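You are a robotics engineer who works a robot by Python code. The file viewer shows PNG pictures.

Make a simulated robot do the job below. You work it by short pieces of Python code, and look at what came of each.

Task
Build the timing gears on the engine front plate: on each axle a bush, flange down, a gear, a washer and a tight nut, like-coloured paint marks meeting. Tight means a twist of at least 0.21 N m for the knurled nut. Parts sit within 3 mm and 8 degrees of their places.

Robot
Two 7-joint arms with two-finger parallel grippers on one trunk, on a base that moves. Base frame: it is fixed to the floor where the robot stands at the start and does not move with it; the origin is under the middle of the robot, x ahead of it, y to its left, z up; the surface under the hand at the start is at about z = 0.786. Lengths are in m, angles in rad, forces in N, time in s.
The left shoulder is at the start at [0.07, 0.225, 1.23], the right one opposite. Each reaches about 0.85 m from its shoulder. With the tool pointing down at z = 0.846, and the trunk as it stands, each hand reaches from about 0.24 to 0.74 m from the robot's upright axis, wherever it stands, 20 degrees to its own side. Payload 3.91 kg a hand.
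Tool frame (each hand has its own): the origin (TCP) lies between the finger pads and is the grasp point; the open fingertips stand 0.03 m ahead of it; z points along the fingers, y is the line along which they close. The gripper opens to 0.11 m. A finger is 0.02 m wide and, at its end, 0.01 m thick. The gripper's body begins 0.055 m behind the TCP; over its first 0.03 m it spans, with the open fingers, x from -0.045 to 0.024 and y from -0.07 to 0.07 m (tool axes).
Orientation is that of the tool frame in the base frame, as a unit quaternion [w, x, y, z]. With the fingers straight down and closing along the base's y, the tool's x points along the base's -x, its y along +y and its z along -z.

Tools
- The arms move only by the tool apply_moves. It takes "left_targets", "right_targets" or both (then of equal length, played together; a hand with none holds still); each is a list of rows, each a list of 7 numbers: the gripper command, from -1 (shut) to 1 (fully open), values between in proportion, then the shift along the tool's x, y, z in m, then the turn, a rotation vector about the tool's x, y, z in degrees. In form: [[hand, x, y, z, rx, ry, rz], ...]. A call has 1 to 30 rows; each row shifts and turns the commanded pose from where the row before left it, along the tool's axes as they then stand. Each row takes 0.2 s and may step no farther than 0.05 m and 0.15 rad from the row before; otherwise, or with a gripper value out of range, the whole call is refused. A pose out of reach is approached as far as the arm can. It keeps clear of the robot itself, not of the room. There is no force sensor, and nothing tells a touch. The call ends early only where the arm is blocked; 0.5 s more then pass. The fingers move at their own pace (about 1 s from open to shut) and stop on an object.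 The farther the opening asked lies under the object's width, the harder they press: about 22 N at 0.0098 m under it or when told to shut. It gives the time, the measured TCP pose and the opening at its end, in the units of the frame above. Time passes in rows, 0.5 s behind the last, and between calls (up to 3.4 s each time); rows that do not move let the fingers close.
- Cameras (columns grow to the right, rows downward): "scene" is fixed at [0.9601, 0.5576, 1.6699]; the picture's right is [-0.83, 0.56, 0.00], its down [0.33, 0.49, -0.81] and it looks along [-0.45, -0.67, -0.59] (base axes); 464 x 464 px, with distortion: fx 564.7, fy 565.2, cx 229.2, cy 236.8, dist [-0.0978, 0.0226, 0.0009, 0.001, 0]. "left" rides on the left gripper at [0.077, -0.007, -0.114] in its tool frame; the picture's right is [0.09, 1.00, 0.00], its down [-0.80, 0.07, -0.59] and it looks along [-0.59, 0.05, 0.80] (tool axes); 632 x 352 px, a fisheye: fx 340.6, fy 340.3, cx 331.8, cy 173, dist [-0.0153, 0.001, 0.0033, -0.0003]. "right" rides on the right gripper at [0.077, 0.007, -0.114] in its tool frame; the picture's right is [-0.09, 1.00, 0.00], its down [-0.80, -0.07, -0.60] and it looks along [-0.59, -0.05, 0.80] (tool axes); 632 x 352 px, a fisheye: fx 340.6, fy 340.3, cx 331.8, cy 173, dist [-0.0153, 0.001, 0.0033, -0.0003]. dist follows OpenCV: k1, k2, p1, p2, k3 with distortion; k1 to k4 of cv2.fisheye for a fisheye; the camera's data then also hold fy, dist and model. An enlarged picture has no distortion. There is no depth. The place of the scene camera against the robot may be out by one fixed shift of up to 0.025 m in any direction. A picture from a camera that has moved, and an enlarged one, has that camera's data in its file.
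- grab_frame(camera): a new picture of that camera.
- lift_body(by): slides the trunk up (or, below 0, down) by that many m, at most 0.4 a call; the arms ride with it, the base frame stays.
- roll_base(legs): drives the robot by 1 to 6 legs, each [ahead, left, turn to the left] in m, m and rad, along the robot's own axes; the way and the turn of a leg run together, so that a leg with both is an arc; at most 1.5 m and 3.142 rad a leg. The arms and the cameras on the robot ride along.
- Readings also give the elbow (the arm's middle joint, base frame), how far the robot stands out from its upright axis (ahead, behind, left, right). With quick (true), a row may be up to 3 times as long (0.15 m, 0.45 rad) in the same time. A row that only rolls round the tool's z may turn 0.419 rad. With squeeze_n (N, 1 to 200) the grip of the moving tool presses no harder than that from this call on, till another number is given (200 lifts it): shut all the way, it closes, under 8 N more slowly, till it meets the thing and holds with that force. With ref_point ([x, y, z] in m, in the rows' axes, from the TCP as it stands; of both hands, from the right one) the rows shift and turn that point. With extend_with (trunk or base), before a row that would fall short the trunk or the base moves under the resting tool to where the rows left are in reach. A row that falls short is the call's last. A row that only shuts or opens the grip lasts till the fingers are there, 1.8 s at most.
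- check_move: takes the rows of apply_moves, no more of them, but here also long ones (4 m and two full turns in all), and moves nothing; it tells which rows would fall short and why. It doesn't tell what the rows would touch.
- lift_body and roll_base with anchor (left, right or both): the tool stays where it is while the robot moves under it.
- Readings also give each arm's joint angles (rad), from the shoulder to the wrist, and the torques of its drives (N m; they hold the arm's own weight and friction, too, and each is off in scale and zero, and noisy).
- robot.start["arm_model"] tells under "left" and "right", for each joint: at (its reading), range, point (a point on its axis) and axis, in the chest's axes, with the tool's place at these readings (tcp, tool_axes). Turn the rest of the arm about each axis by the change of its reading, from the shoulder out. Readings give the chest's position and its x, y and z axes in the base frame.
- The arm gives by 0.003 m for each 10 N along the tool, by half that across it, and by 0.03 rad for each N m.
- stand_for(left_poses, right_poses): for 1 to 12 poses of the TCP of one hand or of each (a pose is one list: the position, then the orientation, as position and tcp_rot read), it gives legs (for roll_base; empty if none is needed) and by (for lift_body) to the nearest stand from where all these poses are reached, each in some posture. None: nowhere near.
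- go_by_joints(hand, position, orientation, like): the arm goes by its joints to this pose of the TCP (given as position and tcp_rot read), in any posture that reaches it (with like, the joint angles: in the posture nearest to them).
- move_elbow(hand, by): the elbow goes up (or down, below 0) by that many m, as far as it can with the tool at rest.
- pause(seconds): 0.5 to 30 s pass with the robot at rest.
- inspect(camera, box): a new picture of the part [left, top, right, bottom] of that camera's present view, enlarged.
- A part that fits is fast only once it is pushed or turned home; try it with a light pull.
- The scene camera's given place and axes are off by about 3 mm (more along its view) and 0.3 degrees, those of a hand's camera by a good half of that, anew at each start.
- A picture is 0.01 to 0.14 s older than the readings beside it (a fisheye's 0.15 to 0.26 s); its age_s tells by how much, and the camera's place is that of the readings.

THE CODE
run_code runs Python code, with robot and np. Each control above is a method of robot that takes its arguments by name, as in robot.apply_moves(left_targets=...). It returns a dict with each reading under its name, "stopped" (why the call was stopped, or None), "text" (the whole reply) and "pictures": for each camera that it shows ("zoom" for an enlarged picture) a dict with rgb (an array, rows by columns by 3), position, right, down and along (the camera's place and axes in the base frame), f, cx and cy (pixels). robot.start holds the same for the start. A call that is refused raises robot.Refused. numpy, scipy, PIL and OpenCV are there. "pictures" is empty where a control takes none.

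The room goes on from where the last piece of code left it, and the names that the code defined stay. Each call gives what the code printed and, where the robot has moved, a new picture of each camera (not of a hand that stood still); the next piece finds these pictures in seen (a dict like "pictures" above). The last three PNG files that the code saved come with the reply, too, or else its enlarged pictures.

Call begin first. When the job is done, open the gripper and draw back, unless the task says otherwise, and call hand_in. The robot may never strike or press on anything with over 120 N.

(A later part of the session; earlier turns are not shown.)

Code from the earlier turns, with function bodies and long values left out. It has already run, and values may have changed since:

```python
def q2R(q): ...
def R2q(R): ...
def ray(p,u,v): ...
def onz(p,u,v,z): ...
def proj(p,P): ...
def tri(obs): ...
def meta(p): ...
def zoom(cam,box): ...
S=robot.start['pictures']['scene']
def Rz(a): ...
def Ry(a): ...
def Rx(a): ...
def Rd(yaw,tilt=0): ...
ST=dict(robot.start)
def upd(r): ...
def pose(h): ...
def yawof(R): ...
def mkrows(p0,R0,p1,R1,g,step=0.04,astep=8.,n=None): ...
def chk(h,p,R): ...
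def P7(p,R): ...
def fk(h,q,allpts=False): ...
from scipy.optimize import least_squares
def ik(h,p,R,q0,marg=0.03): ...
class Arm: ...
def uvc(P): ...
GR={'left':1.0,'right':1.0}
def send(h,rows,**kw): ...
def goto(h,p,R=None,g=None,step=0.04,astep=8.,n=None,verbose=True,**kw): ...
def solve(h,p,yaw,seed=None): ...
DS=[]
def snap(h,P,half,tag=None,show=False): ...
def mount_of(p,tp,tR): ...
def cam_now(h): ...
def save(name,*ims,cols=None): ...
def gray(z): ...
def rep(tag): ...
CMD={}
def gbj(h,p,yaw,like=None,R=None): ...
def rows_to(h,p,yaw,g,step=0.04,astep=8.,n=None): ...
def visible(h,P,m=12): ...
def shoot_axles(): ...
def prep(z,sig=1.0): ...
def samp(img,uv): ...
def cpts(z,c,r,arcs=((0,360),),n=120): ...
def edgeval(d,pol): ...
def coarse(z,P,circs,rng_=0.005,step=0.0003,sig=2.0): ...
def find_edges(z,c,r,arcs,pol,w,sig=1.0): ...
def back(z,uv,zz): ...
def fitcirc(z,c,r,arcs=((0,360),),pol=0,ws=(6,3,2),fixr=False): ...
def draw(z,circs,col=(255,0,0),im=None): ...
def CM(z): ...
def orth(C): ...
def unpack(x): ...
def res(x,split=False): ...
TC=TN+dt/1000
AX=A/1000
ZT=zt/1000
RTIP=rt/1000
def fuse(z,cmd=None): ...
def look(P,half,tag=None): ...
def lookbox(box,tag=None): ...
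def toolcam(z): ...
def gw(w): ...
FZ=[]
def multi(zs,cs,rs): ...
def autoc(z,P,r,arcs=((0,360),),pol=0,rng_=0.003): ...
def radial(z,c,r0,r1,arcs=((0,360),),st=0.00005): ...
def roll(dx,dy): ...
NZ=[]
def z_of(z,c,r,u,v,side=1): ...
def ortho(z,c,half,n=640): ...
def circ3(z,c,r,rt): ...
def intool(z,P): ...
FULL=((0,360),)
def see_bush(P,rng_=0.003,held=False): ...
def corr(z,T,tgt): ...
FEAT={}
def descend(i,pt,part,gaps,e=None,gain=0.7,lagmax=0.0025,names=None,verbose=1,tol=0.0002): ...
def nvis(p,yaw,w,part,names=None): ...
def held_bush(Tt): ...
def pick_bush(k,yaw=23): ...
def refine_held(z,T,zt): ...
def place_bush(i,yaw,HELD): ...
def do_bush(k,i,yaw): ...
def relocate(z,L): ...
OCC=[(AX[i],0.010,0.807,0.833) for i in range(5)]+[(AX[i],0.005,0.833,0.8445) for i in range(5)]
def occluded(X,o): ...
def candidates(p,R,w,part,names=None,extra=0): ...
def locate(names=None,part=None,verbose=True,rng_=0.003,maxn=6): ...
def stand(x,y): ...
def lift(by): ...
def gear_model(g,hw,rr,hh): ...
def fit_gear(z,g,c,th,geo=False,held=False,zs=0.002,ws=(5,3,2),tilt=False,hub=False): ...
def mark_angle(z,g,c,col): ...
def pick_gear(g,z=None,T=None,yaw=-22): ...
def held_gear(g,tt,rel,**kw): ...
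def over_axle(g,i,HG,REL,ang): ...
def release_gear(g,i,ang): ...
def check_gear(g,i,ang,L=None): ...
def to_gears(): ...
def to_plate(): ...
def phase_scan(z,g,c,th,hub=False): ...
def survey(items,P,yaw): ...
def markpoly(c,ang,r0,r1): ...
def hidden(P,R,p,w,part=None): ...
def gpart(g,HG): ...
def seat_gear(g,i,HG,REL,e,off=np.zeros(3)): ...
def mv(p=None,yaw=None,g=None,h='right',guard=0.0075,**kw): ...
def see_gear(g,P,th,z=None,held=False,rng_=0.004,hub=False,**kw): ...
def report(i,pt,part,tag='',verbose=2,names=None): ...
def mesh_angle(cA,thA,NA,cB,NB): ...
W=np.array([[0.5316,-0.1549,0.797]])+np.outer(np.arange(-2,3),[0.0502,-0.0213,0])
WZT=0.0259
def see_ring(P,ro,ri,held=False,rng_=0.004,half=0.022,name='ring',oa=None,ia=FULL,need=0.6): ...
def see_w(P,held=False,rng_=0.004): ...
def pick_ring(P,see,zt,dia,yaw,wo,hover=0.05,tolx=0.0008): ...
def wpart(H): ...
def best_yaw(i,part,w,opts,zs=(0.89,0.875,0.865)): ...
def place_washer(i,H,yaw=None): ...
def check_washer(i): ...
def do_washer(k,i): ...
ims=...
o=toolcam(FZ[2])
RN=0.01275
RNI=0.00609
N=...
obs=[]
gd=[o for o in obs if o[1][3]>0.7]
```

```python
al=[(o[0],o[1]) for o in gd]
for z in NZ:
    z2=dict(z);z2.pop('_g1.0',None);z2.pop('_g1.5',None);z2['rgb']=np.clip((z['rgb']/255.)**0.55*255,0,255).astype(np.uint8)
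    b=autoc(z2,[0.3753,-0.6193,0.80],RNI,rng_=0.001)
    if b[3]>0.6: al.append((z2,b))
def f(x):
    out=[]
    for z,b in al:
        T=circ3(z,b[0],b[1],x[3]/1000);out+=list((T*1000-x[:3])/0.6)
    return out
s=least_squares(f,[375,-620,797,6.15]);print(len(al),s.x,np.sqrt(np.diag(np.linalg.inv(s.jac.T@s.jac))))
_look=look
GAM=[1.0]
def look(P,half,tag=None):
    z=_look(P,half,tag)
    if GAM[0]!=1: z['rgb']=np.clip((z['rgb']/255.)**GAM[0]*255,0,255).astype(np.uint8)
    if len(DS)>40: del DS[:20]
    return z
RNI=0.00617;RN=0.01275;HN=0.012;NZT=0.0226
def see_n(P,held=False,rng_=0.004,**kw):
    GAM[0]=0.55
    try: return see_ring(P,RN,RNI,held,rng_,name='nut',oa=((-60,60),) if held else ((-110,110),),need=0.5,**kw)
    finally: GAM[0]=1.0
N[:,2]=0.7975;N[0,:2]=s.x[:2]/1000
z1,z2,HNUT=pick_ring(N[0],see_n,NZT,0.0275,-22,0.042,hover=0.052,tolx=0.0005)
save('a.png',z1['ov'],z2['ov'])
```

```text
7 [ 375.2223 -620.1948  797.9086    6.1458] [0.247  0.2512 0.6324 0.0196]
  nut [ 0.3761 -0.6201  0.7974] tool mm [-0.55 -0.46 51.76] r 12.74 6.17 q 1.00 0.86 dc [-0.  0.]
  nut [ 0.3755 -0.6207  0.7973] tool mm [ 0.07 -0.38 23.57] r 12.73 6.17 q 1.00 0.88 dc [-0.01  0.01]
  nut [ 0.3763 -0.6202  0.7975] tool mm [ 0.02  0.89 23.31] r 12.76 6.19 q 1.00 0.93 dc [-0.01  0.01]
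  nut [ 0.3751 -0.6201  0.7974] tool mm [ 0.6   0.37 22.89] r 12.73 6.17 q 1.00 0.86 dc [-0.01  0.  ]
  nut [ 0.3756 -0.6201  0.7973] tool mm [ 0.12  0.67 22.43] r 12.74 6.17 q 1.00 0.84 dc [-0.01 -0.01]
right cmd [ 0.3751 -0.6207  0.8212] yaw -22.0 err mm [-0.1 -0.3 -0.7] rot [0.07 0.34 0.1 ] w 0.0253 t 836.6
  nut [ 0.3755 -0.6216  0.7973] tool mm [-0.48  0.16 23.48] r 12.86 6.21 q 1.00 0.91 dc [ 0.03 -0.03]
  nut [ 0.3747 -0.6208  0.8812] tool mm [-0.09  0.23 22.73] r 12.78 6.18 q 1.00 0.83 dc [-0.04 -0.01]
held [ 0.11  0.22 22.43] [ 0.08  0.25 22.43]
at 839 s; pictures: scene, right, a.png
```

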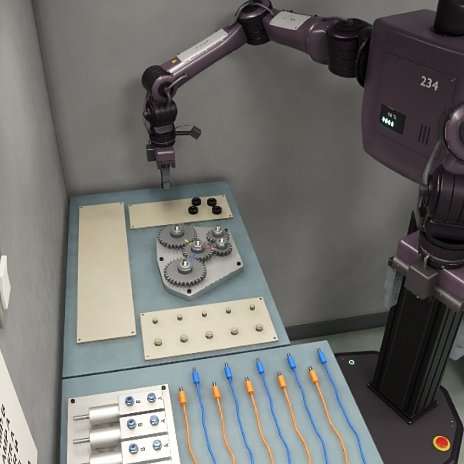

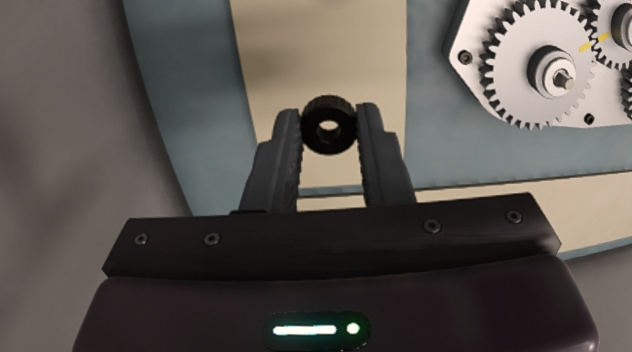

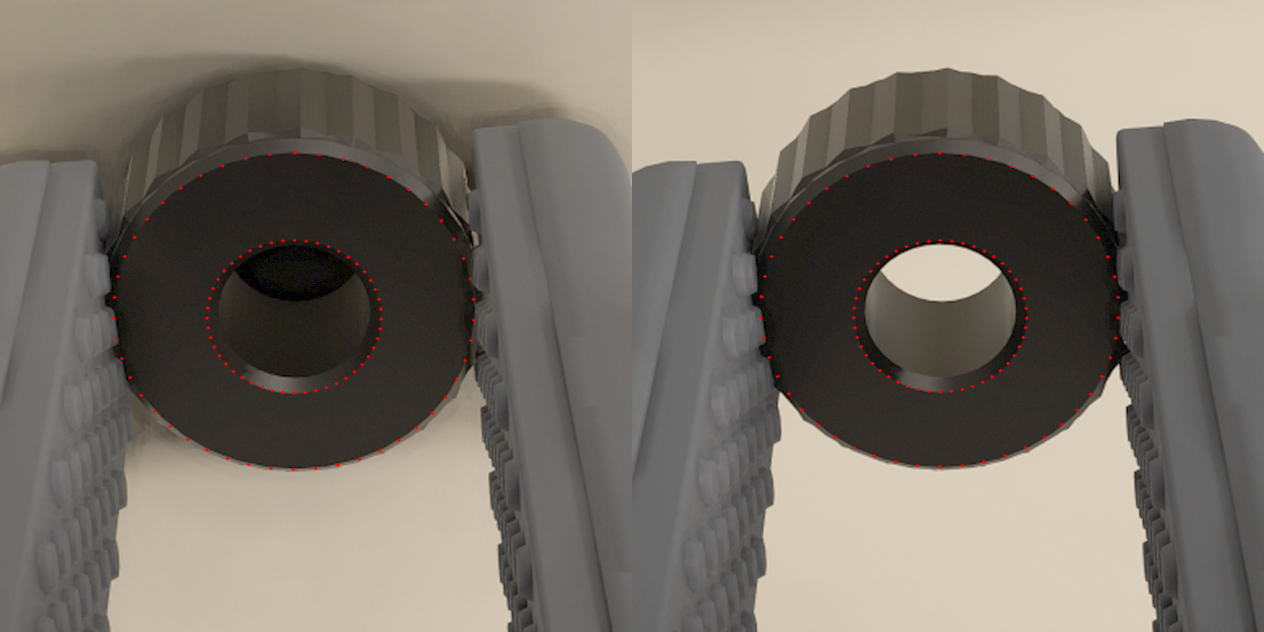

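```python
c=z2['p']+z2['R']@HNUT
print('height',c[2]-z_of(z2,c,0.0136,315,68),c[2]-z_of(z2,c,0.00535,310,301,-1))
def npart(H): return [(0.0137,H[2],H[2]+HN,0.005)]
def j7(): return ST['right_joint angles'][6]
def tq(n=3):
    v=[]
    for k in range(n): upd(robot.pause(seconds=0.5));v.append(ST['right_joint torques'])
    return np.mean(v,0)
NB=HNUT+[0,0,HN];NP=npart(HNUT)
mv([*AX[3],0.905],verbose=False)
mv([*AX[3],ZT+NB[2]+0.008],step=0.01,settle=0.5,verbose=False)
ymax=CMD['right'][2]+np.degrees(j7()+2.88);ymin=CMD['right'][2]-np.degrees(2.88-j7());print(ymin,ymax)
mv(yaw=ymax,settle=0.5,verbose=False)
for y in np.linspace(ymax,ymin,6):
    mv(yaw=y,verbose=False);t0=ST['right_joint torques'][6];t=tq()
    L,e=report(3,NB,NP,'yaw %.0f'%y,1);print('     tq',t0,t.round(2),ST['right_joint angles'])
mv(yaw=ymax,settle=0.5,verbose=False);L,e=report(3,NB,NP,'back',1);print(tq().round(2))
```

```text
height 0.012300000000005196 0.012000000000005229
-57.69527063665027 272.3284193587039
yaw 272 part - axle tip mm [-0.76  0.73  7.06] | true-cmd [-0.81  0.62 -0.94] n 2 rms 0.04 tilt [ 0.5  5.5 -5.9] 846.6
     tq 0.04 [10.7   0.63  6.86  0.16 -0.18 -0.1  -0.  ] [1.552, 1.332, -2.065, 1.681, -1.063, -0.059, -2.836]
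yaw 206 part - axle tip mm [0.05 0.56 6.64] | true-cmd [-0.02  0.66 -1.36] n 3 rms 0.02 tilt [2.4 3.1 4.9] 849.1
     tq -0.09 [10.88  1.85  6.98  0.55 -0.12 -0.09 -0.02] [1.435, 1.344, -1.925, 1.674, -1.087, -0.079, -1.716]
yaw 140 part - axle tip mm [0.35 0.23 7.04] | true-cmd [ 0.54  0.44 -0.96] n 3 rms 0.01 tilt [ 0.7  2.6 -0.1] 851.7
     tq -0.03 [11.04  2.88  6.86  0.65 -0.15 -0.06 -0.02] [1.374, 1.347, -1.854, 1.67, -1.101, -0.087, -0.565]
yaw 74 part - axle tip mm [-0.16 -0.32  6.66] | true-cmd [ 0.16 -0.36 -1.34] n 2 rms 0.03 tilt [1.6 1.5 1.4] 854.2
     tq 0.08 [10.71  3.36  7.    0.74 -0.2  -0.1  -0.02] [1.323, 1.351, -1.796, 1.669, -1.108, -0.098, 0.578]
yaw 8 part - axle tip mm [-0.34  0.15  7.03] | true-cmd [-0.14 -0.17 -0.97] n 4 rms 0.03 tilt [2.5 2.4 5. ] 856.6
     tq -0.05 [10.69  4.07  7.24  0.37 -0.18 -0.05 -0.01] [1.279, 1.353, -1.742, 1.665, -1.119, -0.101, 1.719]
yaw -58 part - axle tip mm [-0.52  0.58  7.68] | true-cmd [-0.82  0.35 -0.32] n 1 rms 0.00 tilt [ 0.9 -3.8  0.8] 859.2
     tq 0.0 [10.59  5.28  7.3   0.82 -0.15 -0.08  0.02] [1.168, 1.361, -1.611, 1.672, -1.138, -0.126, 2.862]
back part - axle tip mm [0.71 0.78 6.94] | true-cmd [ 0.54  0.54 -1.06] n 2 rms 0.05 tilt [ 4.3  2.4 -4.9] 863.1
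[10.85  1.67  6.99  0.52 -0.17 -0.03  0.01]
at 865 s; pictures: scene, right, 2334_zoom.png, 2337_zoom.png, 2338_zoom.png
```

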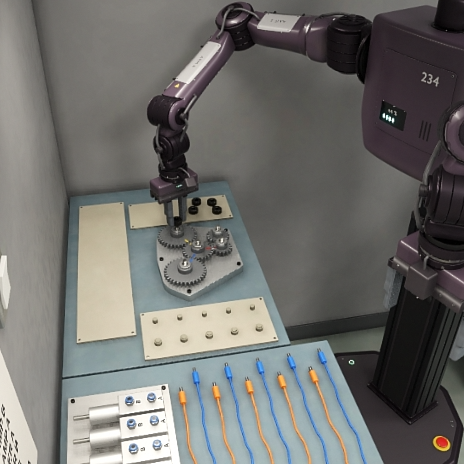

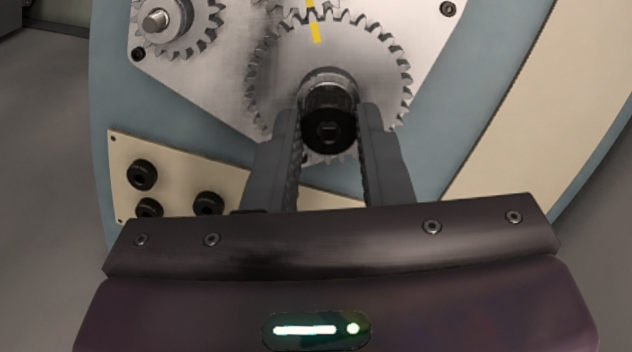

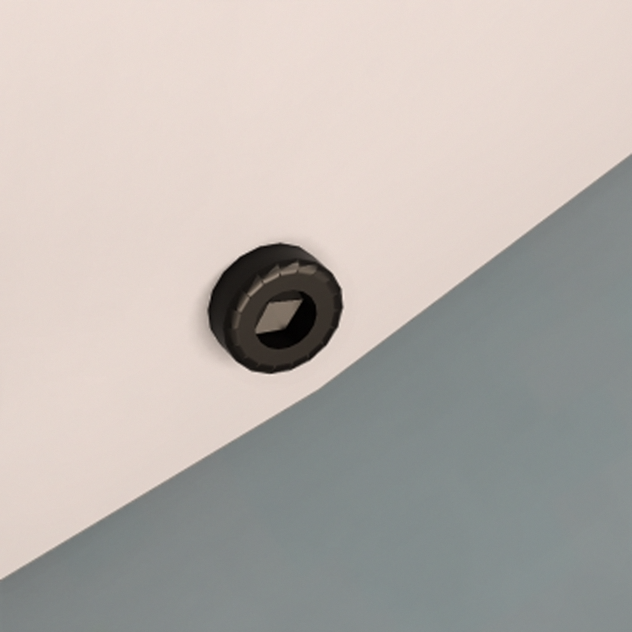

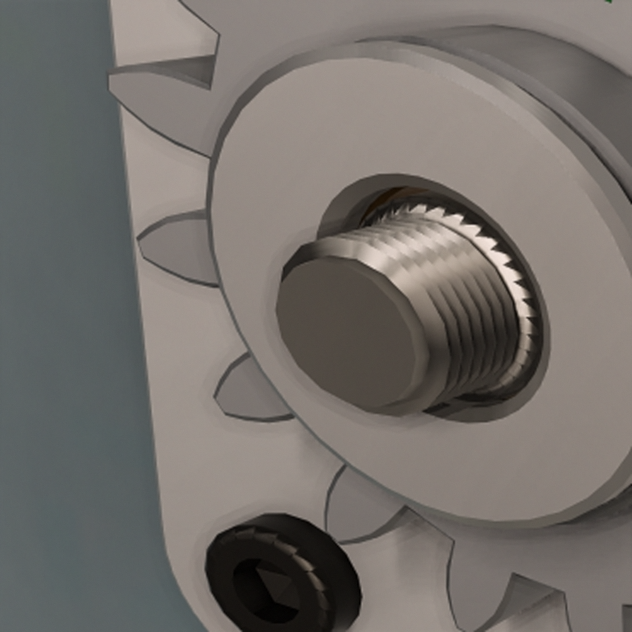

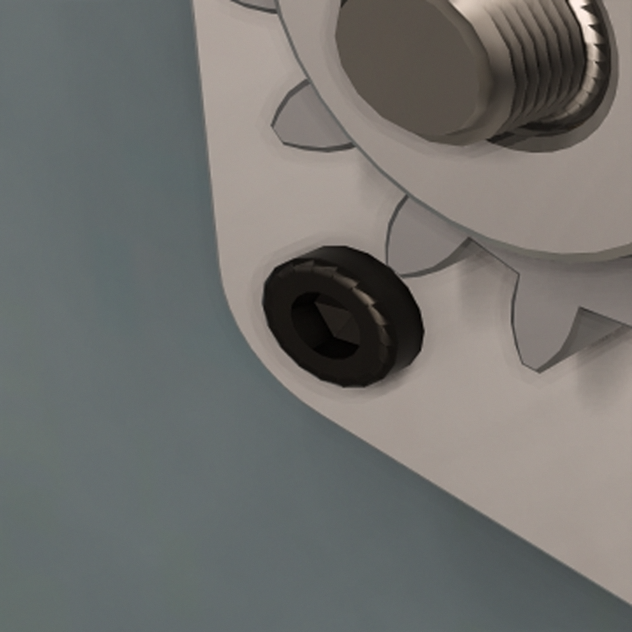

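```python
L,e,ok=descend(3,NB,NP,[0.004,0.0015],e,gain=0.6)
if np.abs(e[:2]).max()>0.0005: L,e,ok=descend(3,NB,NP,[0.001],e,gain=0.6)
off0=(L['p']-CMD['right'][0])[2];print(tq().round(2))
for k in range(5):
    d=np.where(np.abs(e[:2])>0.0003,-0.4*e[:2],0)
    mv(CMD['right'][0]+[d[0],d[1],-0.0015],settle=0.5,verbose=False);t=tq()
    L,e=report(3,NB,NP,'step',1);lag=(L['p']-CMD['right'][0])[2]-off0;print('   lag %.2f'%(lag*1000),t.round(2))
    if lag>0.0013: break
z,T=see_n(L['p']+L['R']@HNUT,held=True,rng_=0.003);print(refine_held(z,T,HNUT[2])*1000)
save('a.png',z['ov'])
```

```text
gap 4.0 part - axle tip mm [-0.6   0.66  3.8 ] | true-cmd [-0.32  0.95 -1.27] n 2 rms 0.03 tilt [ 2.7  3.1 -5.8] 865.6
gap 1.5 part - axle tip mm [-0.51 -0.01  1.75] | true-cmd [-0.59  0.63 -1.02] n 2 rms 0.03 tilt [ 4.1  3.1 -5.9] 866.8
gap 1.0 part - axle tip mm [ 0.06 -0.6   1.  ] | true-cmd [-0.32  0.04 -1.02] n 2 rms 0.04 tilt [ 4.   3.3 -5.8] 867.6
[11.    1.65  6.91  0.43 -0.19 -0.08 -0.01]
step part - axle tip mm [ 1.    0.06 -0.2 ] | true-cmd [ 0.63  0.48 -0.72] n 2 rms 0.04 tilt [ 3.4  3.4 -5.5] 871.8
   lag 0.30 [10.88  1.76  6.74  0.16 -0.14 -0.08  0.02]
step part - axle tip mm [-0.08  0.31 -1.67] | true-cmd [-0.04  0.75 -0.68] n 2 rms 0.05 tilt [ 2.8  3.7 -6.2] 874.1
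   lag 0.34 [11.08  1.16  7.    0.43 -0.01  0.08 -0.  ]
step part - axle tip mm [ 0.09  0.08 -3.29] | true-cmd [ 0.14  0.61 -0.81] n 2 rms 0.04 tilt [ 3.5  3.9 -5.4] 876.8
   lag 0.21 [11.33  1.09  7.31  0.7   0.08  0.06 -0.  ]
step part - axle tip mm [-0.02 -0.21 -4.26] | true-cmd [ 0.04  0.34 -0.27] n 2 rms 0.03 tilt [ 3.   4.1 -6.4] 879.2
   lag 0.75 [11.8   0.99  7.64  0.51  0.39 -0.04  0.01]
step part - axle tip mm [-0.15 -0.24 -4.46] | true-cmd [-0.12  0.36  1.02] n 2 rms 0.04 tilt [ 1.6  3.5 -6.4] 881.9
   lag 2.04 [10.67 -0.32  6.8   1.06  1.01  0.2   0.04]
  nut [ 0.4248 -0.4759  0.8546] tool mm [ 0.26  0.26 22.22] r 12.74 6.16 q 0.97 0.94 dc [ 0.01 -0.04]
[ 0.1379  0.2503 22.4349]
at 882 s; pictures: scene, right, a.png
```

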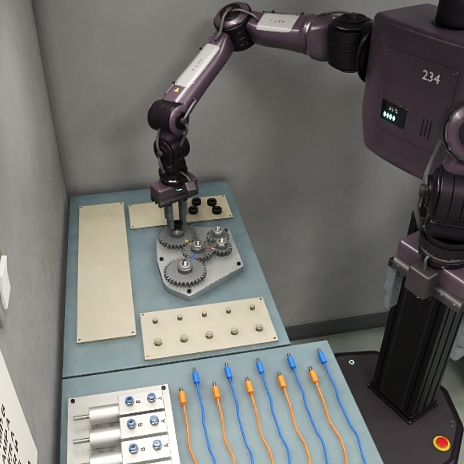

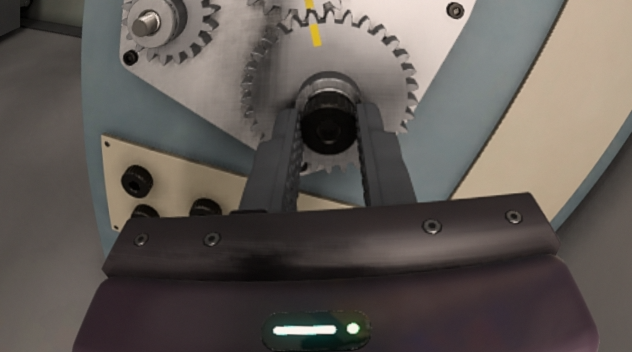

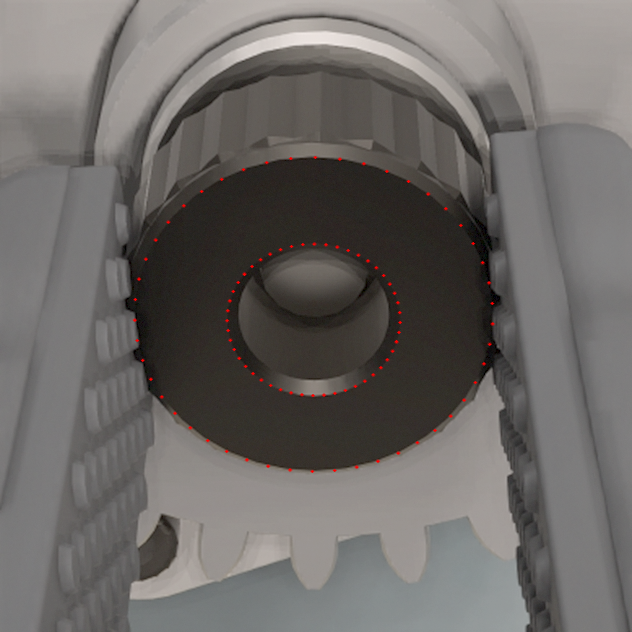

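```python
PITCH=0.0015
def turn(dy,dz=None,rate=15.):
    if dz is None: dz=PITCH*dy/360
    n=int(np.ceil(abs(dy)/rate))
    p=CMD['right'][0]+[0,0,dz]
    rows=rows_to('right',CMD['right'][0],CMD['right'][2]+dy,GR['right'],n=n) if dz==0 else None
    if rows is None:
        n=int(np.ceil(abs(dy)/8.));rows=rows_to('right',p,CMD['right'][2]+dy,GR['right'],n=n)
    r=send('right',rows)
    if r.get('stopped') or 'short' in r['text']: print(r['text']);raise RuntimeError('turn stopped')
for k in range(4):
    turn(-82);t0=ST['right_joint torques'][6];t=tq()
    L,e=report(3,NB,NP,'yaw %.0f'%CMD['right'][2],1);print('   lag %.2f'%(((L['p']-CMD['right'][0])[2]-off0)*1000),t0,t.round(2),j7())
    if abs(t[6])>0.15: break
z,T=see_n(L['p']+L['R']@HNUT,held=True,rng_=0.003);print(refine_held(z,T,HNUT[2])*1000)
save('a.png',z['ov'])
```

```text
yaw 190 part - axle tip mm [-0.14  0.06 -4.91] | true-cmd [-0.09  0.99  0.91] n 3 rms 0.02 tilt [1.5 0.6 1.2] 886.0
   lag 1.93 0.07 [10.75  2.49  7.08  0.22  0.86 -0.29  0.03] -1.454
yaw 108 part - axle tip mm [ 0.05  0.2  -5.41] | true-cmd [0.37 1.02 0.76] n 2 rms 0.01 tilt [ 2.3 -1.4 -6.3] 890.1
   lag 1.78 0.0 [ 9.82  3.71  6.41  0.8   0.02 -0.01  0.04] -0.024
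yaw 26 part - axle tip mm [ 0.11 -0.09 -5.57] | true-cmd [0.31 0.51 0.94] n 5 rms 0.04 tilt [-1.1 -3.7 -3.4] 894.2
   lag 1.96 0.06 [ 9.29  6.71  5.64 -0.18 -0.72 -0.4   0.02] 1.395
yaw -56 part - axle tip mm [ 0.21 -0.1  -6.43] | true-cmd [0.29 0.37 0.42] n 1 rms 0.00 tilt [2.  2.4 1.5] 898.2
   lag 1.44 0.07 [10.75  6.25  7.23  1.05 -0.1  -0.06  0.03] 2.8
  nut [ 0.4251 -0.4761  0.8526] tool mm [ 0.02  0.24 22.44] r 12.76 6.16 q 1.00 0.94 dc [ 0.02 -0.04]
[ 0.018   0.2412 22.4349]
at 898 s; pictures: scene, right, a.png
```

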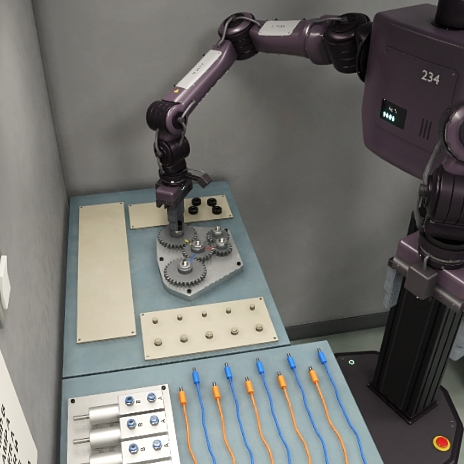

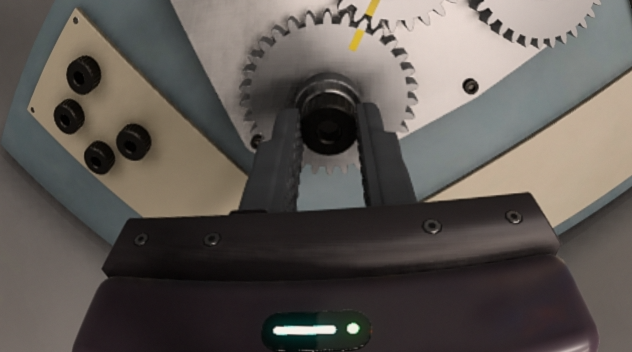

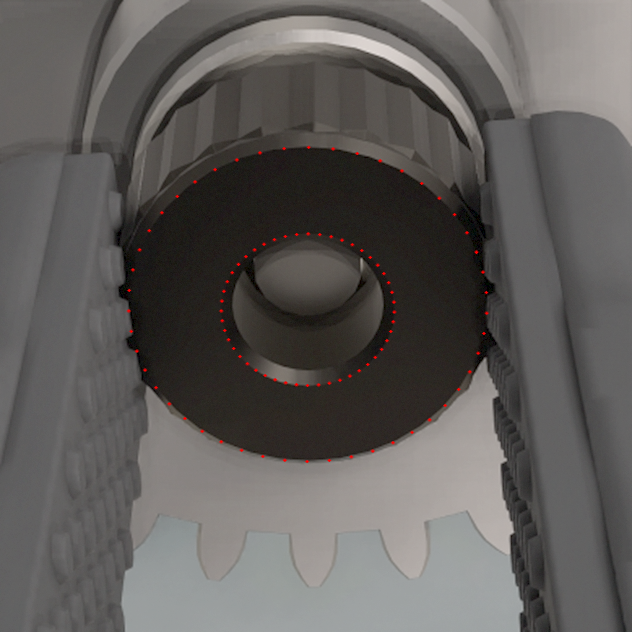

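```python
def regrip(i,gap,relief=0.0):
    """open, wind back, centre on the nut, close; gives nut place in the tool and its gap"""
    if relief: mv(CMD['right'][0]+[0,0,relief],verbose=False)
    mv(g=gw(0.037),settle=0.5,verbose=False)
    assert ST['right_gripper_width']>0.034
    ymax=CMD['right'][2]+np.degrees(j7()+2.86)
    mv(yaw=ymax,settle=0.5,verbose=False)
    P=np.array([*AX[i],ZT+gap+HN])
    for it in range(5):
        z,T=see_n(P,rng_=0.003,ia=((-180,180),));t=intool(z,T)
        if abs(t[0])<0.0006 and abs(t[1]-0.00025)<0.0006 and abs(t[2]-NZT)<0.0008: break
        if it==4: break
        p=corr(z,T,[0,0.00025,NZT]);mv(CMD['right'][0]+0.6*(p-CMD['right'][0]),settle=0.5,verbose=False)
    assert np.abs(t-[0,0,NZT]).max()<0.002
    mv(g=-1,settle=0.5,verbose=False)
    assert 0.023<ST['right_gripper_width']<0.029
    return t,z
def nut_state(i,H,n=3,tag=''):
    t=tq(n);L=locate(part=npart(H),verbose=1)
    if L is None: p,R=pose('right');L=dict(p=p,R=R,n=0)
    z,T=see_n(L['p']+L['R']@H,held=True,rng_=0.003);H2=refine_held(z,T,H[2])
    e=L['p']+L['R']@(H+[0,0,HN])-[*AX[i],ZT]
    print(tag,'yaw %.0f'%CMD['right'][2],'gap mm',(e*1000).round(2),'true-cmd',((L['p']-CMD['right'][0])*1000).round(2),'n',L['n'],'twist %.2f'%t[6],'j7',j7(),'w',ST['right_gripper_width'],'t',ST['clock'])
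    return e[2],t[6],z
gap=e[2];ims=[]
for s_ in range(2):
    H,z=regrip(3,gap,0.0012 if s_==0 else 0);ims.append(z['ov'])
    gap,tw,z=nut_state(3,H,1,'gripped')
    turn(-np.degrees(2.86-j7()))
    gap,tw,z=nut_state(3,H,3,'stroke');ims.append(z['ov'])
save('a.png',*ims,cols=2)
```

```text
nut [ 0.4251 -0.4762  0.8529] tool mm [ 0.31  0.36 23.81] r 12.78 6.18 q 0.95 0.93 dc [-0.   -0.02]
  nut [ 0.4248 -0.4764  0.8522] tool mm [ 0.09  0.14 23.1 ] r 12.71 6.16 q 0.96 0.93 dc [-0.01 -0.  ]
  nut [ 0.4249 -0.4762  0.8525] tool mm [ 0.25  0.25 22.88] r 12.77 6.17 q 0.97 0.94 dc [-0.   -0.05]
gripped yaw 269 gap mm [-0.56 -0.33 -6.6 ] true-cmd [-0.44  0.14  0.45] n 2 twist 0.05 j7 -2.796 w 0.0258 t 906.4
  nut [ 0.4251 -0.4761  0.8507] tool mm [ 0.1   0.24 23.07] r 12.77 6.17 q 0.97 0.94 dc [ 0.02 -0.05]
stroke yaw -56 gap mm [ 0.54 -0.38 -8.36] true-cmd [0.45 0.1  0.04] n 1 twist 0.04 j7 2.805 w 0.0258 t 916.9
  nut [ 0.425  -0.4761  0.8504] tool mm [-0.51  0.38 24.2 ] r 12.72 6.16 q 0.96 0.93 dc [-0.01 -0.02]
  nut [ 0.4249 -0.4761  0.851 ] tool mm [-0.63  0.28 23.37] r 12.77 6.18 q 0.95 0.93 dc [ 0.   -0.01]
  nut [ 0.4251 -0.4763  0.8515] tool mm [ 0.15  0.72 22.45] r 12.82 6.21 q 0.95 0.93 dc [-0.01 -0.01]
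  nut [ 0.425  -0.4761  0.8518] tool mm [ 0.37  0.28 22.21] r 12.75 6.16 q 0.97 0.95 dc [-0.01 -0.06]
gripped yaw 269 gap mm [ 0.22 -0.27 -7.22] true-cmd [-0.42  0.88  1.94] n 2 twist -0.04 j7 -2.805 w 0.026 t 925.9
  nut [ 0.4255 -0.4764  0.8499] tool mm [ 0.1   0.28 22.47] r 12.75 6.17 q 0.97 0.89 dc [ 0.02 -0.03]
stroke yaw -56 gap mm [ 0.77  0.09 -9.19] true-cmd [0.26 0.64 1.32] n 1 twist 0.01 j7 2.798 w 0.026 t 936.3
at 936 s; pictures: scene, a.png
```

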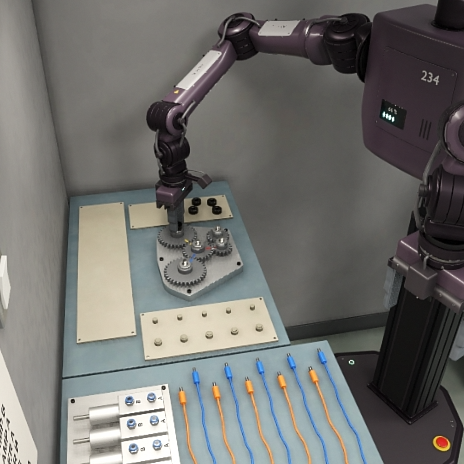

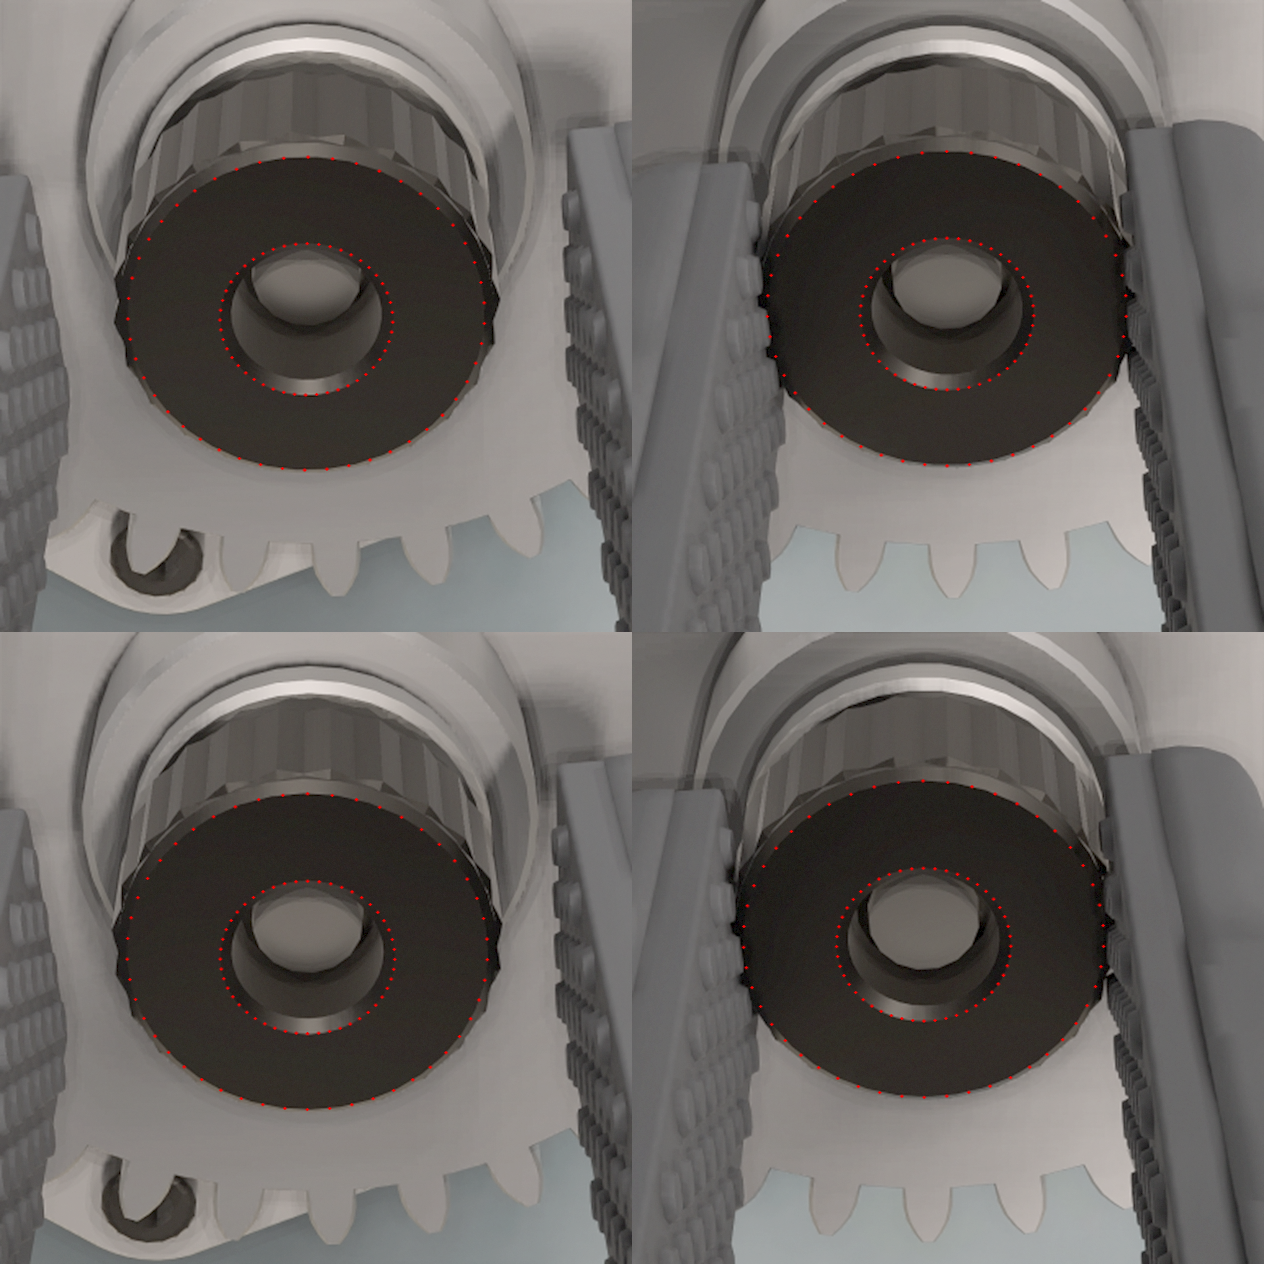

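```python
def tip_depth(z):
    b=z['b'];c=circ3(z,b[0],b[1],RNI);img=prep(z);best=[]
    for d in np.arange(-0.001,0.009,0.00005):
        uv,nn=cpts(z,c-[0,0,d],RTIP,((125,235),));dd=samp(img,uv+nn)-samp(img,uv-nn)
        best.append((np.sqrt(edgeval(dd,-1)).mean(),d))
    return max(best)[1]
print('tip depth',tip_depth(z))
gap=-0.0085;done=False
for s_ in range(3):
    H,z=regrip(3,gap);print('tip depth',tip_depth(z))
    while j7()<2.8:
        turn(-min(40,np.degrees(2.88-j7())));t=tq(2)[6];print('  yaw %.0f twist %.2f'%(CMD['right'][2],t),'w',ST['right_gripper_width'])
        if abs(t)>0.13: done=True;break
    g_,tw,z=nut_state(3,H,4,'stroke');gap=-(HN-tip_depth(z));print('tip depth',tip_depth(z))
    if done: break
save('a.png',z['ov'])
```

```text
tip depth 0.0036000000000000016
  nut [ 0.4248 -0.4763  0.8492] tool mm [ 0.47  0.57 24.03] r 12.62 6.11 q 0.95 0.92 dc [-0.01 -0.02]
  nut [ 0.4258 -0.4761  0.8501] tool mm [ 0.4   0.43 23.13] r 12.70 6.15 q 0.92 0.92 dc [-0.01 -0.01]
tip depth 0.0036000000000000016
  yaw 229 twist 0.03 w 0.0262
  yaw 189 twist 0.01 w 0.0262
  yaw 149 twist 0.07 w 0.0262
  yaw 109 twist 0.01 w 0.0262
  yaw 69 twist 0.01 w 0.0262
  yaw 29 twist -0.07 w 0.0262
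  yaw -11 twist -0.07 w 0.0262
  yaw -51 twist 0.08 w 0.0262
  yaw -60 twist -0.03 w 0.0262
  nut [ 0.425  -0.4768  0.8494] tool mm [ 0.37  0.24 23.18] r 12.75 6.15 q 1.00 0.83 dc [ 0.03 -0.05]
stroke yaw -60 gap mm [ 0.08  0.04 -9.64] true-cmd [-0.14  0.32  3.79] n 1 twist -0.06 j7 2.885 w 0.0262 t 966.6
tip depth 0.0022500000000000016
  nut [ 0.4247 -0.4758  0.8484] tool mm [ 0.68  0.3  23.91] r 12.66 6.13 q 0.95 0.91 dc [-0.01 -0.02]
  nut [ 0.4252 -0.4765  0.8483] tool mm [-0.37 -0.37 23.19] r 12.65 6.13 q 0.96 0.90 dc [-0.   -0.01]
  nut [ 0.4252 -0.4761  0.8484] tool mm [-0.92  0.3  23.29] r 12.66 6.13 q 0.95 0.91 dc [ 0.   -0.02]
right cmd [ 0.4247 -0.4772  0.8672] yaw 269.1 err mm [0.2 2.2 4.9] rot [-0.08  0.08  0.22] w 0.0373 t 975.6
  nut [ 0.4251 -0.4757  0.8493] tool mm [-0.15  0.82 22.29] r 12.74 6.17 q 0.95 0.89 dc [ 0.   -0.02]
right cmd [ 0.4247 -0.4772  0.8672] yaw 269.1 err mm [0.7 2.2 5. ] rot [-0.08  0.08  0.22] w 0.0261 t 976.9
tip depth 0.0022000000000000014
  yaw 229 twist -0.08 w 0.0261
  yaw 189 twist 0.03 w 0.0261
  yaw 149 twist 0.12 w 0.0257
  yaw 109 twist 0.04 w 0.0264
  yaw 69 twist 0.08 w 0.0264
  yaw 29 twist 0.08 w 0.0255
  yaw -11 twist 0.10 w 0.0262
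  yaw -51 twist 0.01 w 0.026
  yaw -61 twist -0.07 w 0.0254
  nut [ 0.4246 -0.4753  0.8499] tool mm [ 0.29  0.32 22.3 ] r 12.65 6.13 q 1.00 0.89 dc [-0.   -0.02]
stroke yaw -61 gap mm [ 0.2   0.18 -9.18] true-cmd [-0.56  1.25  6.34] n 1 twist -0.01 j7 2.883 w 0.0254 t 999.6
tip depth 0.0017500000000000011
right cmd [ 0.4247 -0.4772  0.8658] yaw 268.2 err mm [0.6 0.1 5.7] rot [-0.16  0.16  0.06] w 0.0366 t 1004.9
  nut [ 0.4252 -0.4762  0.848 ] tool mm [ 0.88  0.54 23.24] r 12.67 6.14 q 0.97 0.88 dc [ 0.   -0.01]
right cmd [ 0.4249 -0.4767  0.8655] yaw 268.2 err mm [0.3 0.4 5.5] rot [-0.16  0.16  0.06] w 0.0366 t 1005.7
  nut [ 0.4253 -0.4768  0.8478] tool mm [-0.06 -0.14 23.17] r 12.64 6.13 q 0.97 0.91 dc [-0.   -0.01]
right cmd [ 0.4249 -0.4767  0.8655] yaw 268.2 err mm [-0.2  0.4  5.5] rot [-0.16  0.33  0.06] w 0.0255 t 1007.2
tip depth 0.001700000000000001
  yaw 228 twist 0.09 w 0.0259
  yaw 188 twist 0.04 w 0.0263
  yaw 148 twist -0.05 w 0.0256
  yaw 108 twist 0.15 w 0.0256
  nut [ 0.4246 -0.4757  0.8482] tool mm [-0.23  0.22 23.18] r 12.76 6.17 q 1.00 0.94 dc [-0.02  0.03]
stroke yaw 108 gap mm [  0.45   0.27 -10.87] true-cmd [0.18 0.94 6.58] n 2 twist 0.09 j7 -0.044 w 0.0256 t 1018.7
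tip depth 0.0016500000000000013
at 1019 s; pictures: scene, right, a.png
```

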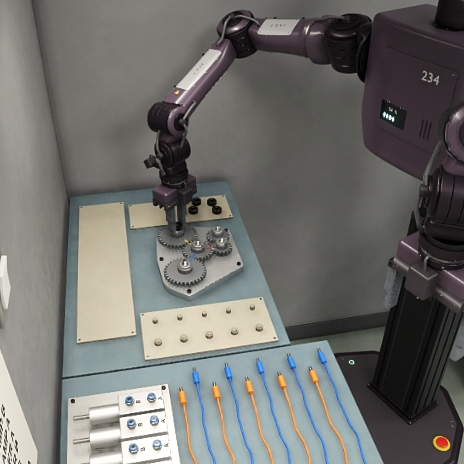

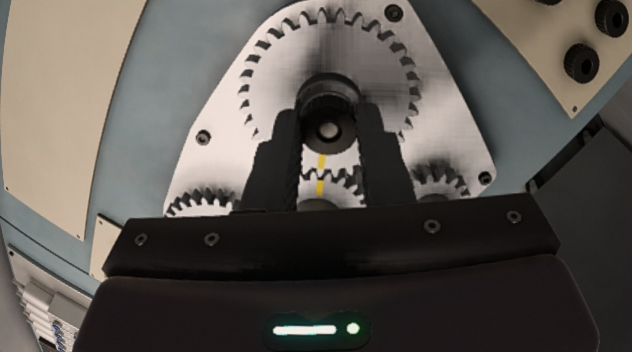

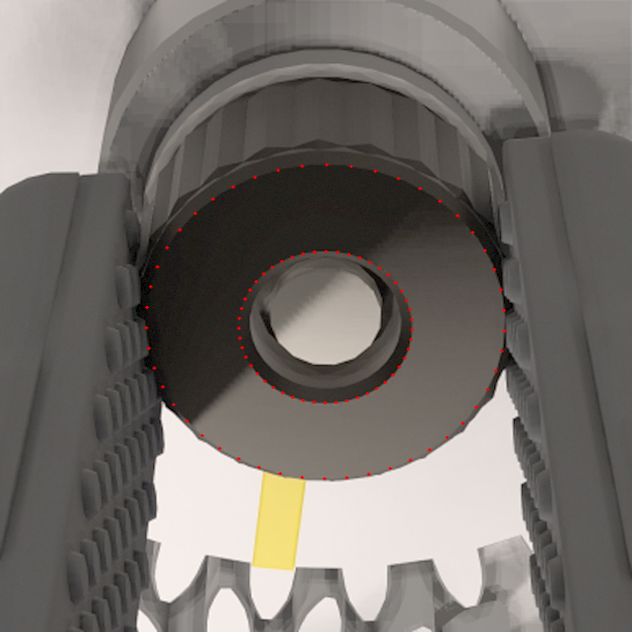

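```python
print(tq(3).round(2))
def roll7(dy,n=1,**kw):
    rows=rows_to('right',CMD['right'][0],CMD['right'][2]+dy,GR['right'],n=n);t0=ST['clock']
    r=send('right',rows,**kw)
    if r.get('stopped') or 'short' in r['text']: print(r['text']);raise RuntimeError('turn stopped')
    return ST['right_joint torques'][6],ST['right_gripper_width'],round(ST['clock']-t0,1),j7()
for k in range(20):
    a=roll7(-2);print('%.0f'%CMD['right'][2],a)
for k in range(4):
    a=roll7(-11);print('%.0f'%CMD['right'][2],a,tq(1)[6],tq(1)[6])
```

```text
[10.24  6.99  6.34 -0.43 -0.81 -0.51  0.13]
106 (0.22, 0.0257, 0.7, -0.016)
104 (0.15, 0.0261, 0.4, 0.017)
102 (0.25, 0.0262, 0.5, 0.049)
100 (0.24, 0.0259, 0.5, 0.08)
98 (0.19, 0.0261, 0.4, 0.117)
96 (0.16, 0.0261, 0.5, 0.152)
94 (0.12, 0.0261, 0.5, 0.195)
92 (0.15, 0.0261, 0.4, 0.225)
90 (0.11, 0.0261, 0.5, 0.258)
88 (0.16, 0.0258, 0.4, 0.29)
86 (0.03, 0.0254, 0.5, 0.33)
84 (0.06, 0.0253, 0.5, 0.368)
82 (0.16, 0.0253, 0.4, 0.4)
80 (0.21, 0.0256, 0.7, 0.433)
78 (0.29, 0.0256, 0.4, 0.463)
76 (0.38, 0.0256, 0.5, 0.492)
74 (0.32, 0.0254, 0.5, 0.525)
72 (0.26, 0.026, 0.5, 0.565)
70 (0.23, 0.0261, 0.4, 0.602)
68 (0.22, 0.0259, 0.5, 0.632)
57 (0.07, 0.0259, 0.5, 0.831) 0.11 0.07
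46 (0.26, 0.0257, 0.5, 1.014) 0.0 0.06
35 (0.21, 0.026, 0.5, 1.203) 0.11 0.09
24 (0.07, 0.0259, 0.6, 1.419) 0.0 0.02
at 1036 s; pictures: scene, right
```

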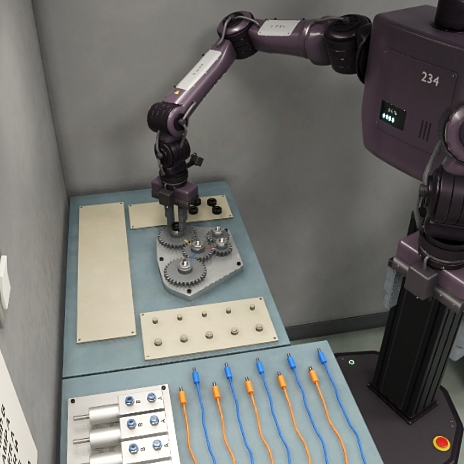

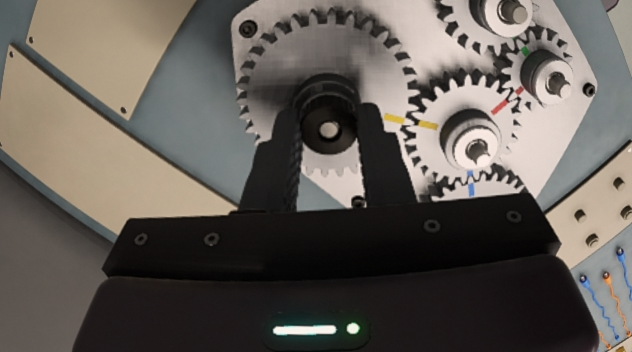

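```python
def release_nut(i):
    mv(g=gw(0.037),settle=0.5,verbose=False,guard=0.012)
    mv(CMD['right'][0]+[0,0,0.016],step=0.008,verbose=False,guard=0.012);mv(CMD['right'][0]+[0,0,0.012],g=gw(0.07),verbose=False,guard=0.012)
    y=CMD['right'][2];gbj('right',[*AX[i],0.90],y)
    upd(robot.pause(seconds=0.5))
    FEAT.pop('t%d'%i,None);OCC.append((AX[i],0.0137,0.836,0.8485))
    L=locate(verbose=2);z,T=see_n([*AX[i],0.8488],rng_=0.003)
    X=L['p']+L['R']@intool(z,T);print(' nut top relative to axle tip',((X-[*AX[i],ZT])*1000).round(2),'tip depth %.2f'%(tip_depth(z)*1000))
    return z
def side(i,h=14):
    uv=proj(S,np.array([*AX[i],0.835])+[-0.010,-0.015,0])[0];return zoom('scene',[uv[0]-h,uv[1]-h,uv[0]+h,uv[1]+h])
z=release_nut(3);zs=side(3,18);save('a.png',z['ov'],zs)
```

```text
right cmd [ 0.4249 -0.4767  0.8648] yaw 24.2 err mm [0.  1.5 6.2] rot [0.11 0.02 0.22] w 0.0366 t 1037.5
right cmd [ 0.4249 -0.4767  0.8808] yaw 24.2 err mm [-1.3  2.1  6.6] rot [ 0.14 -0.09  0.22] w 0.0366 t 1038.3
right cmd [ 0.4249 -0.4767  0.8928] yaw 24.2 err mm [0.  2.  5.3] rot [ 0.25 -0.06  0.22] w 0.0698 t 1039.1
  feats ['s4', 's3', 't1', 's1'] of 4 res [ 0.03  0.04 -0.   -0.04 -0.04 -0.03  0.01  0.04] x [-0.38 -0.49  0.36 -0.51 -0.08  0.24]
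  nut [ 0.4254 -0.4753  0.848 ] tool mm [-0.76 -0.15 51.36] r 12.69 6.13 q 1.00 1.00 dc [-0.01  0.01]
 nut top relative to axle tip [ 0.23 -0.02  1.24] tip depth 1.60
at 1040 s; pictures: scene, right, a.png
```

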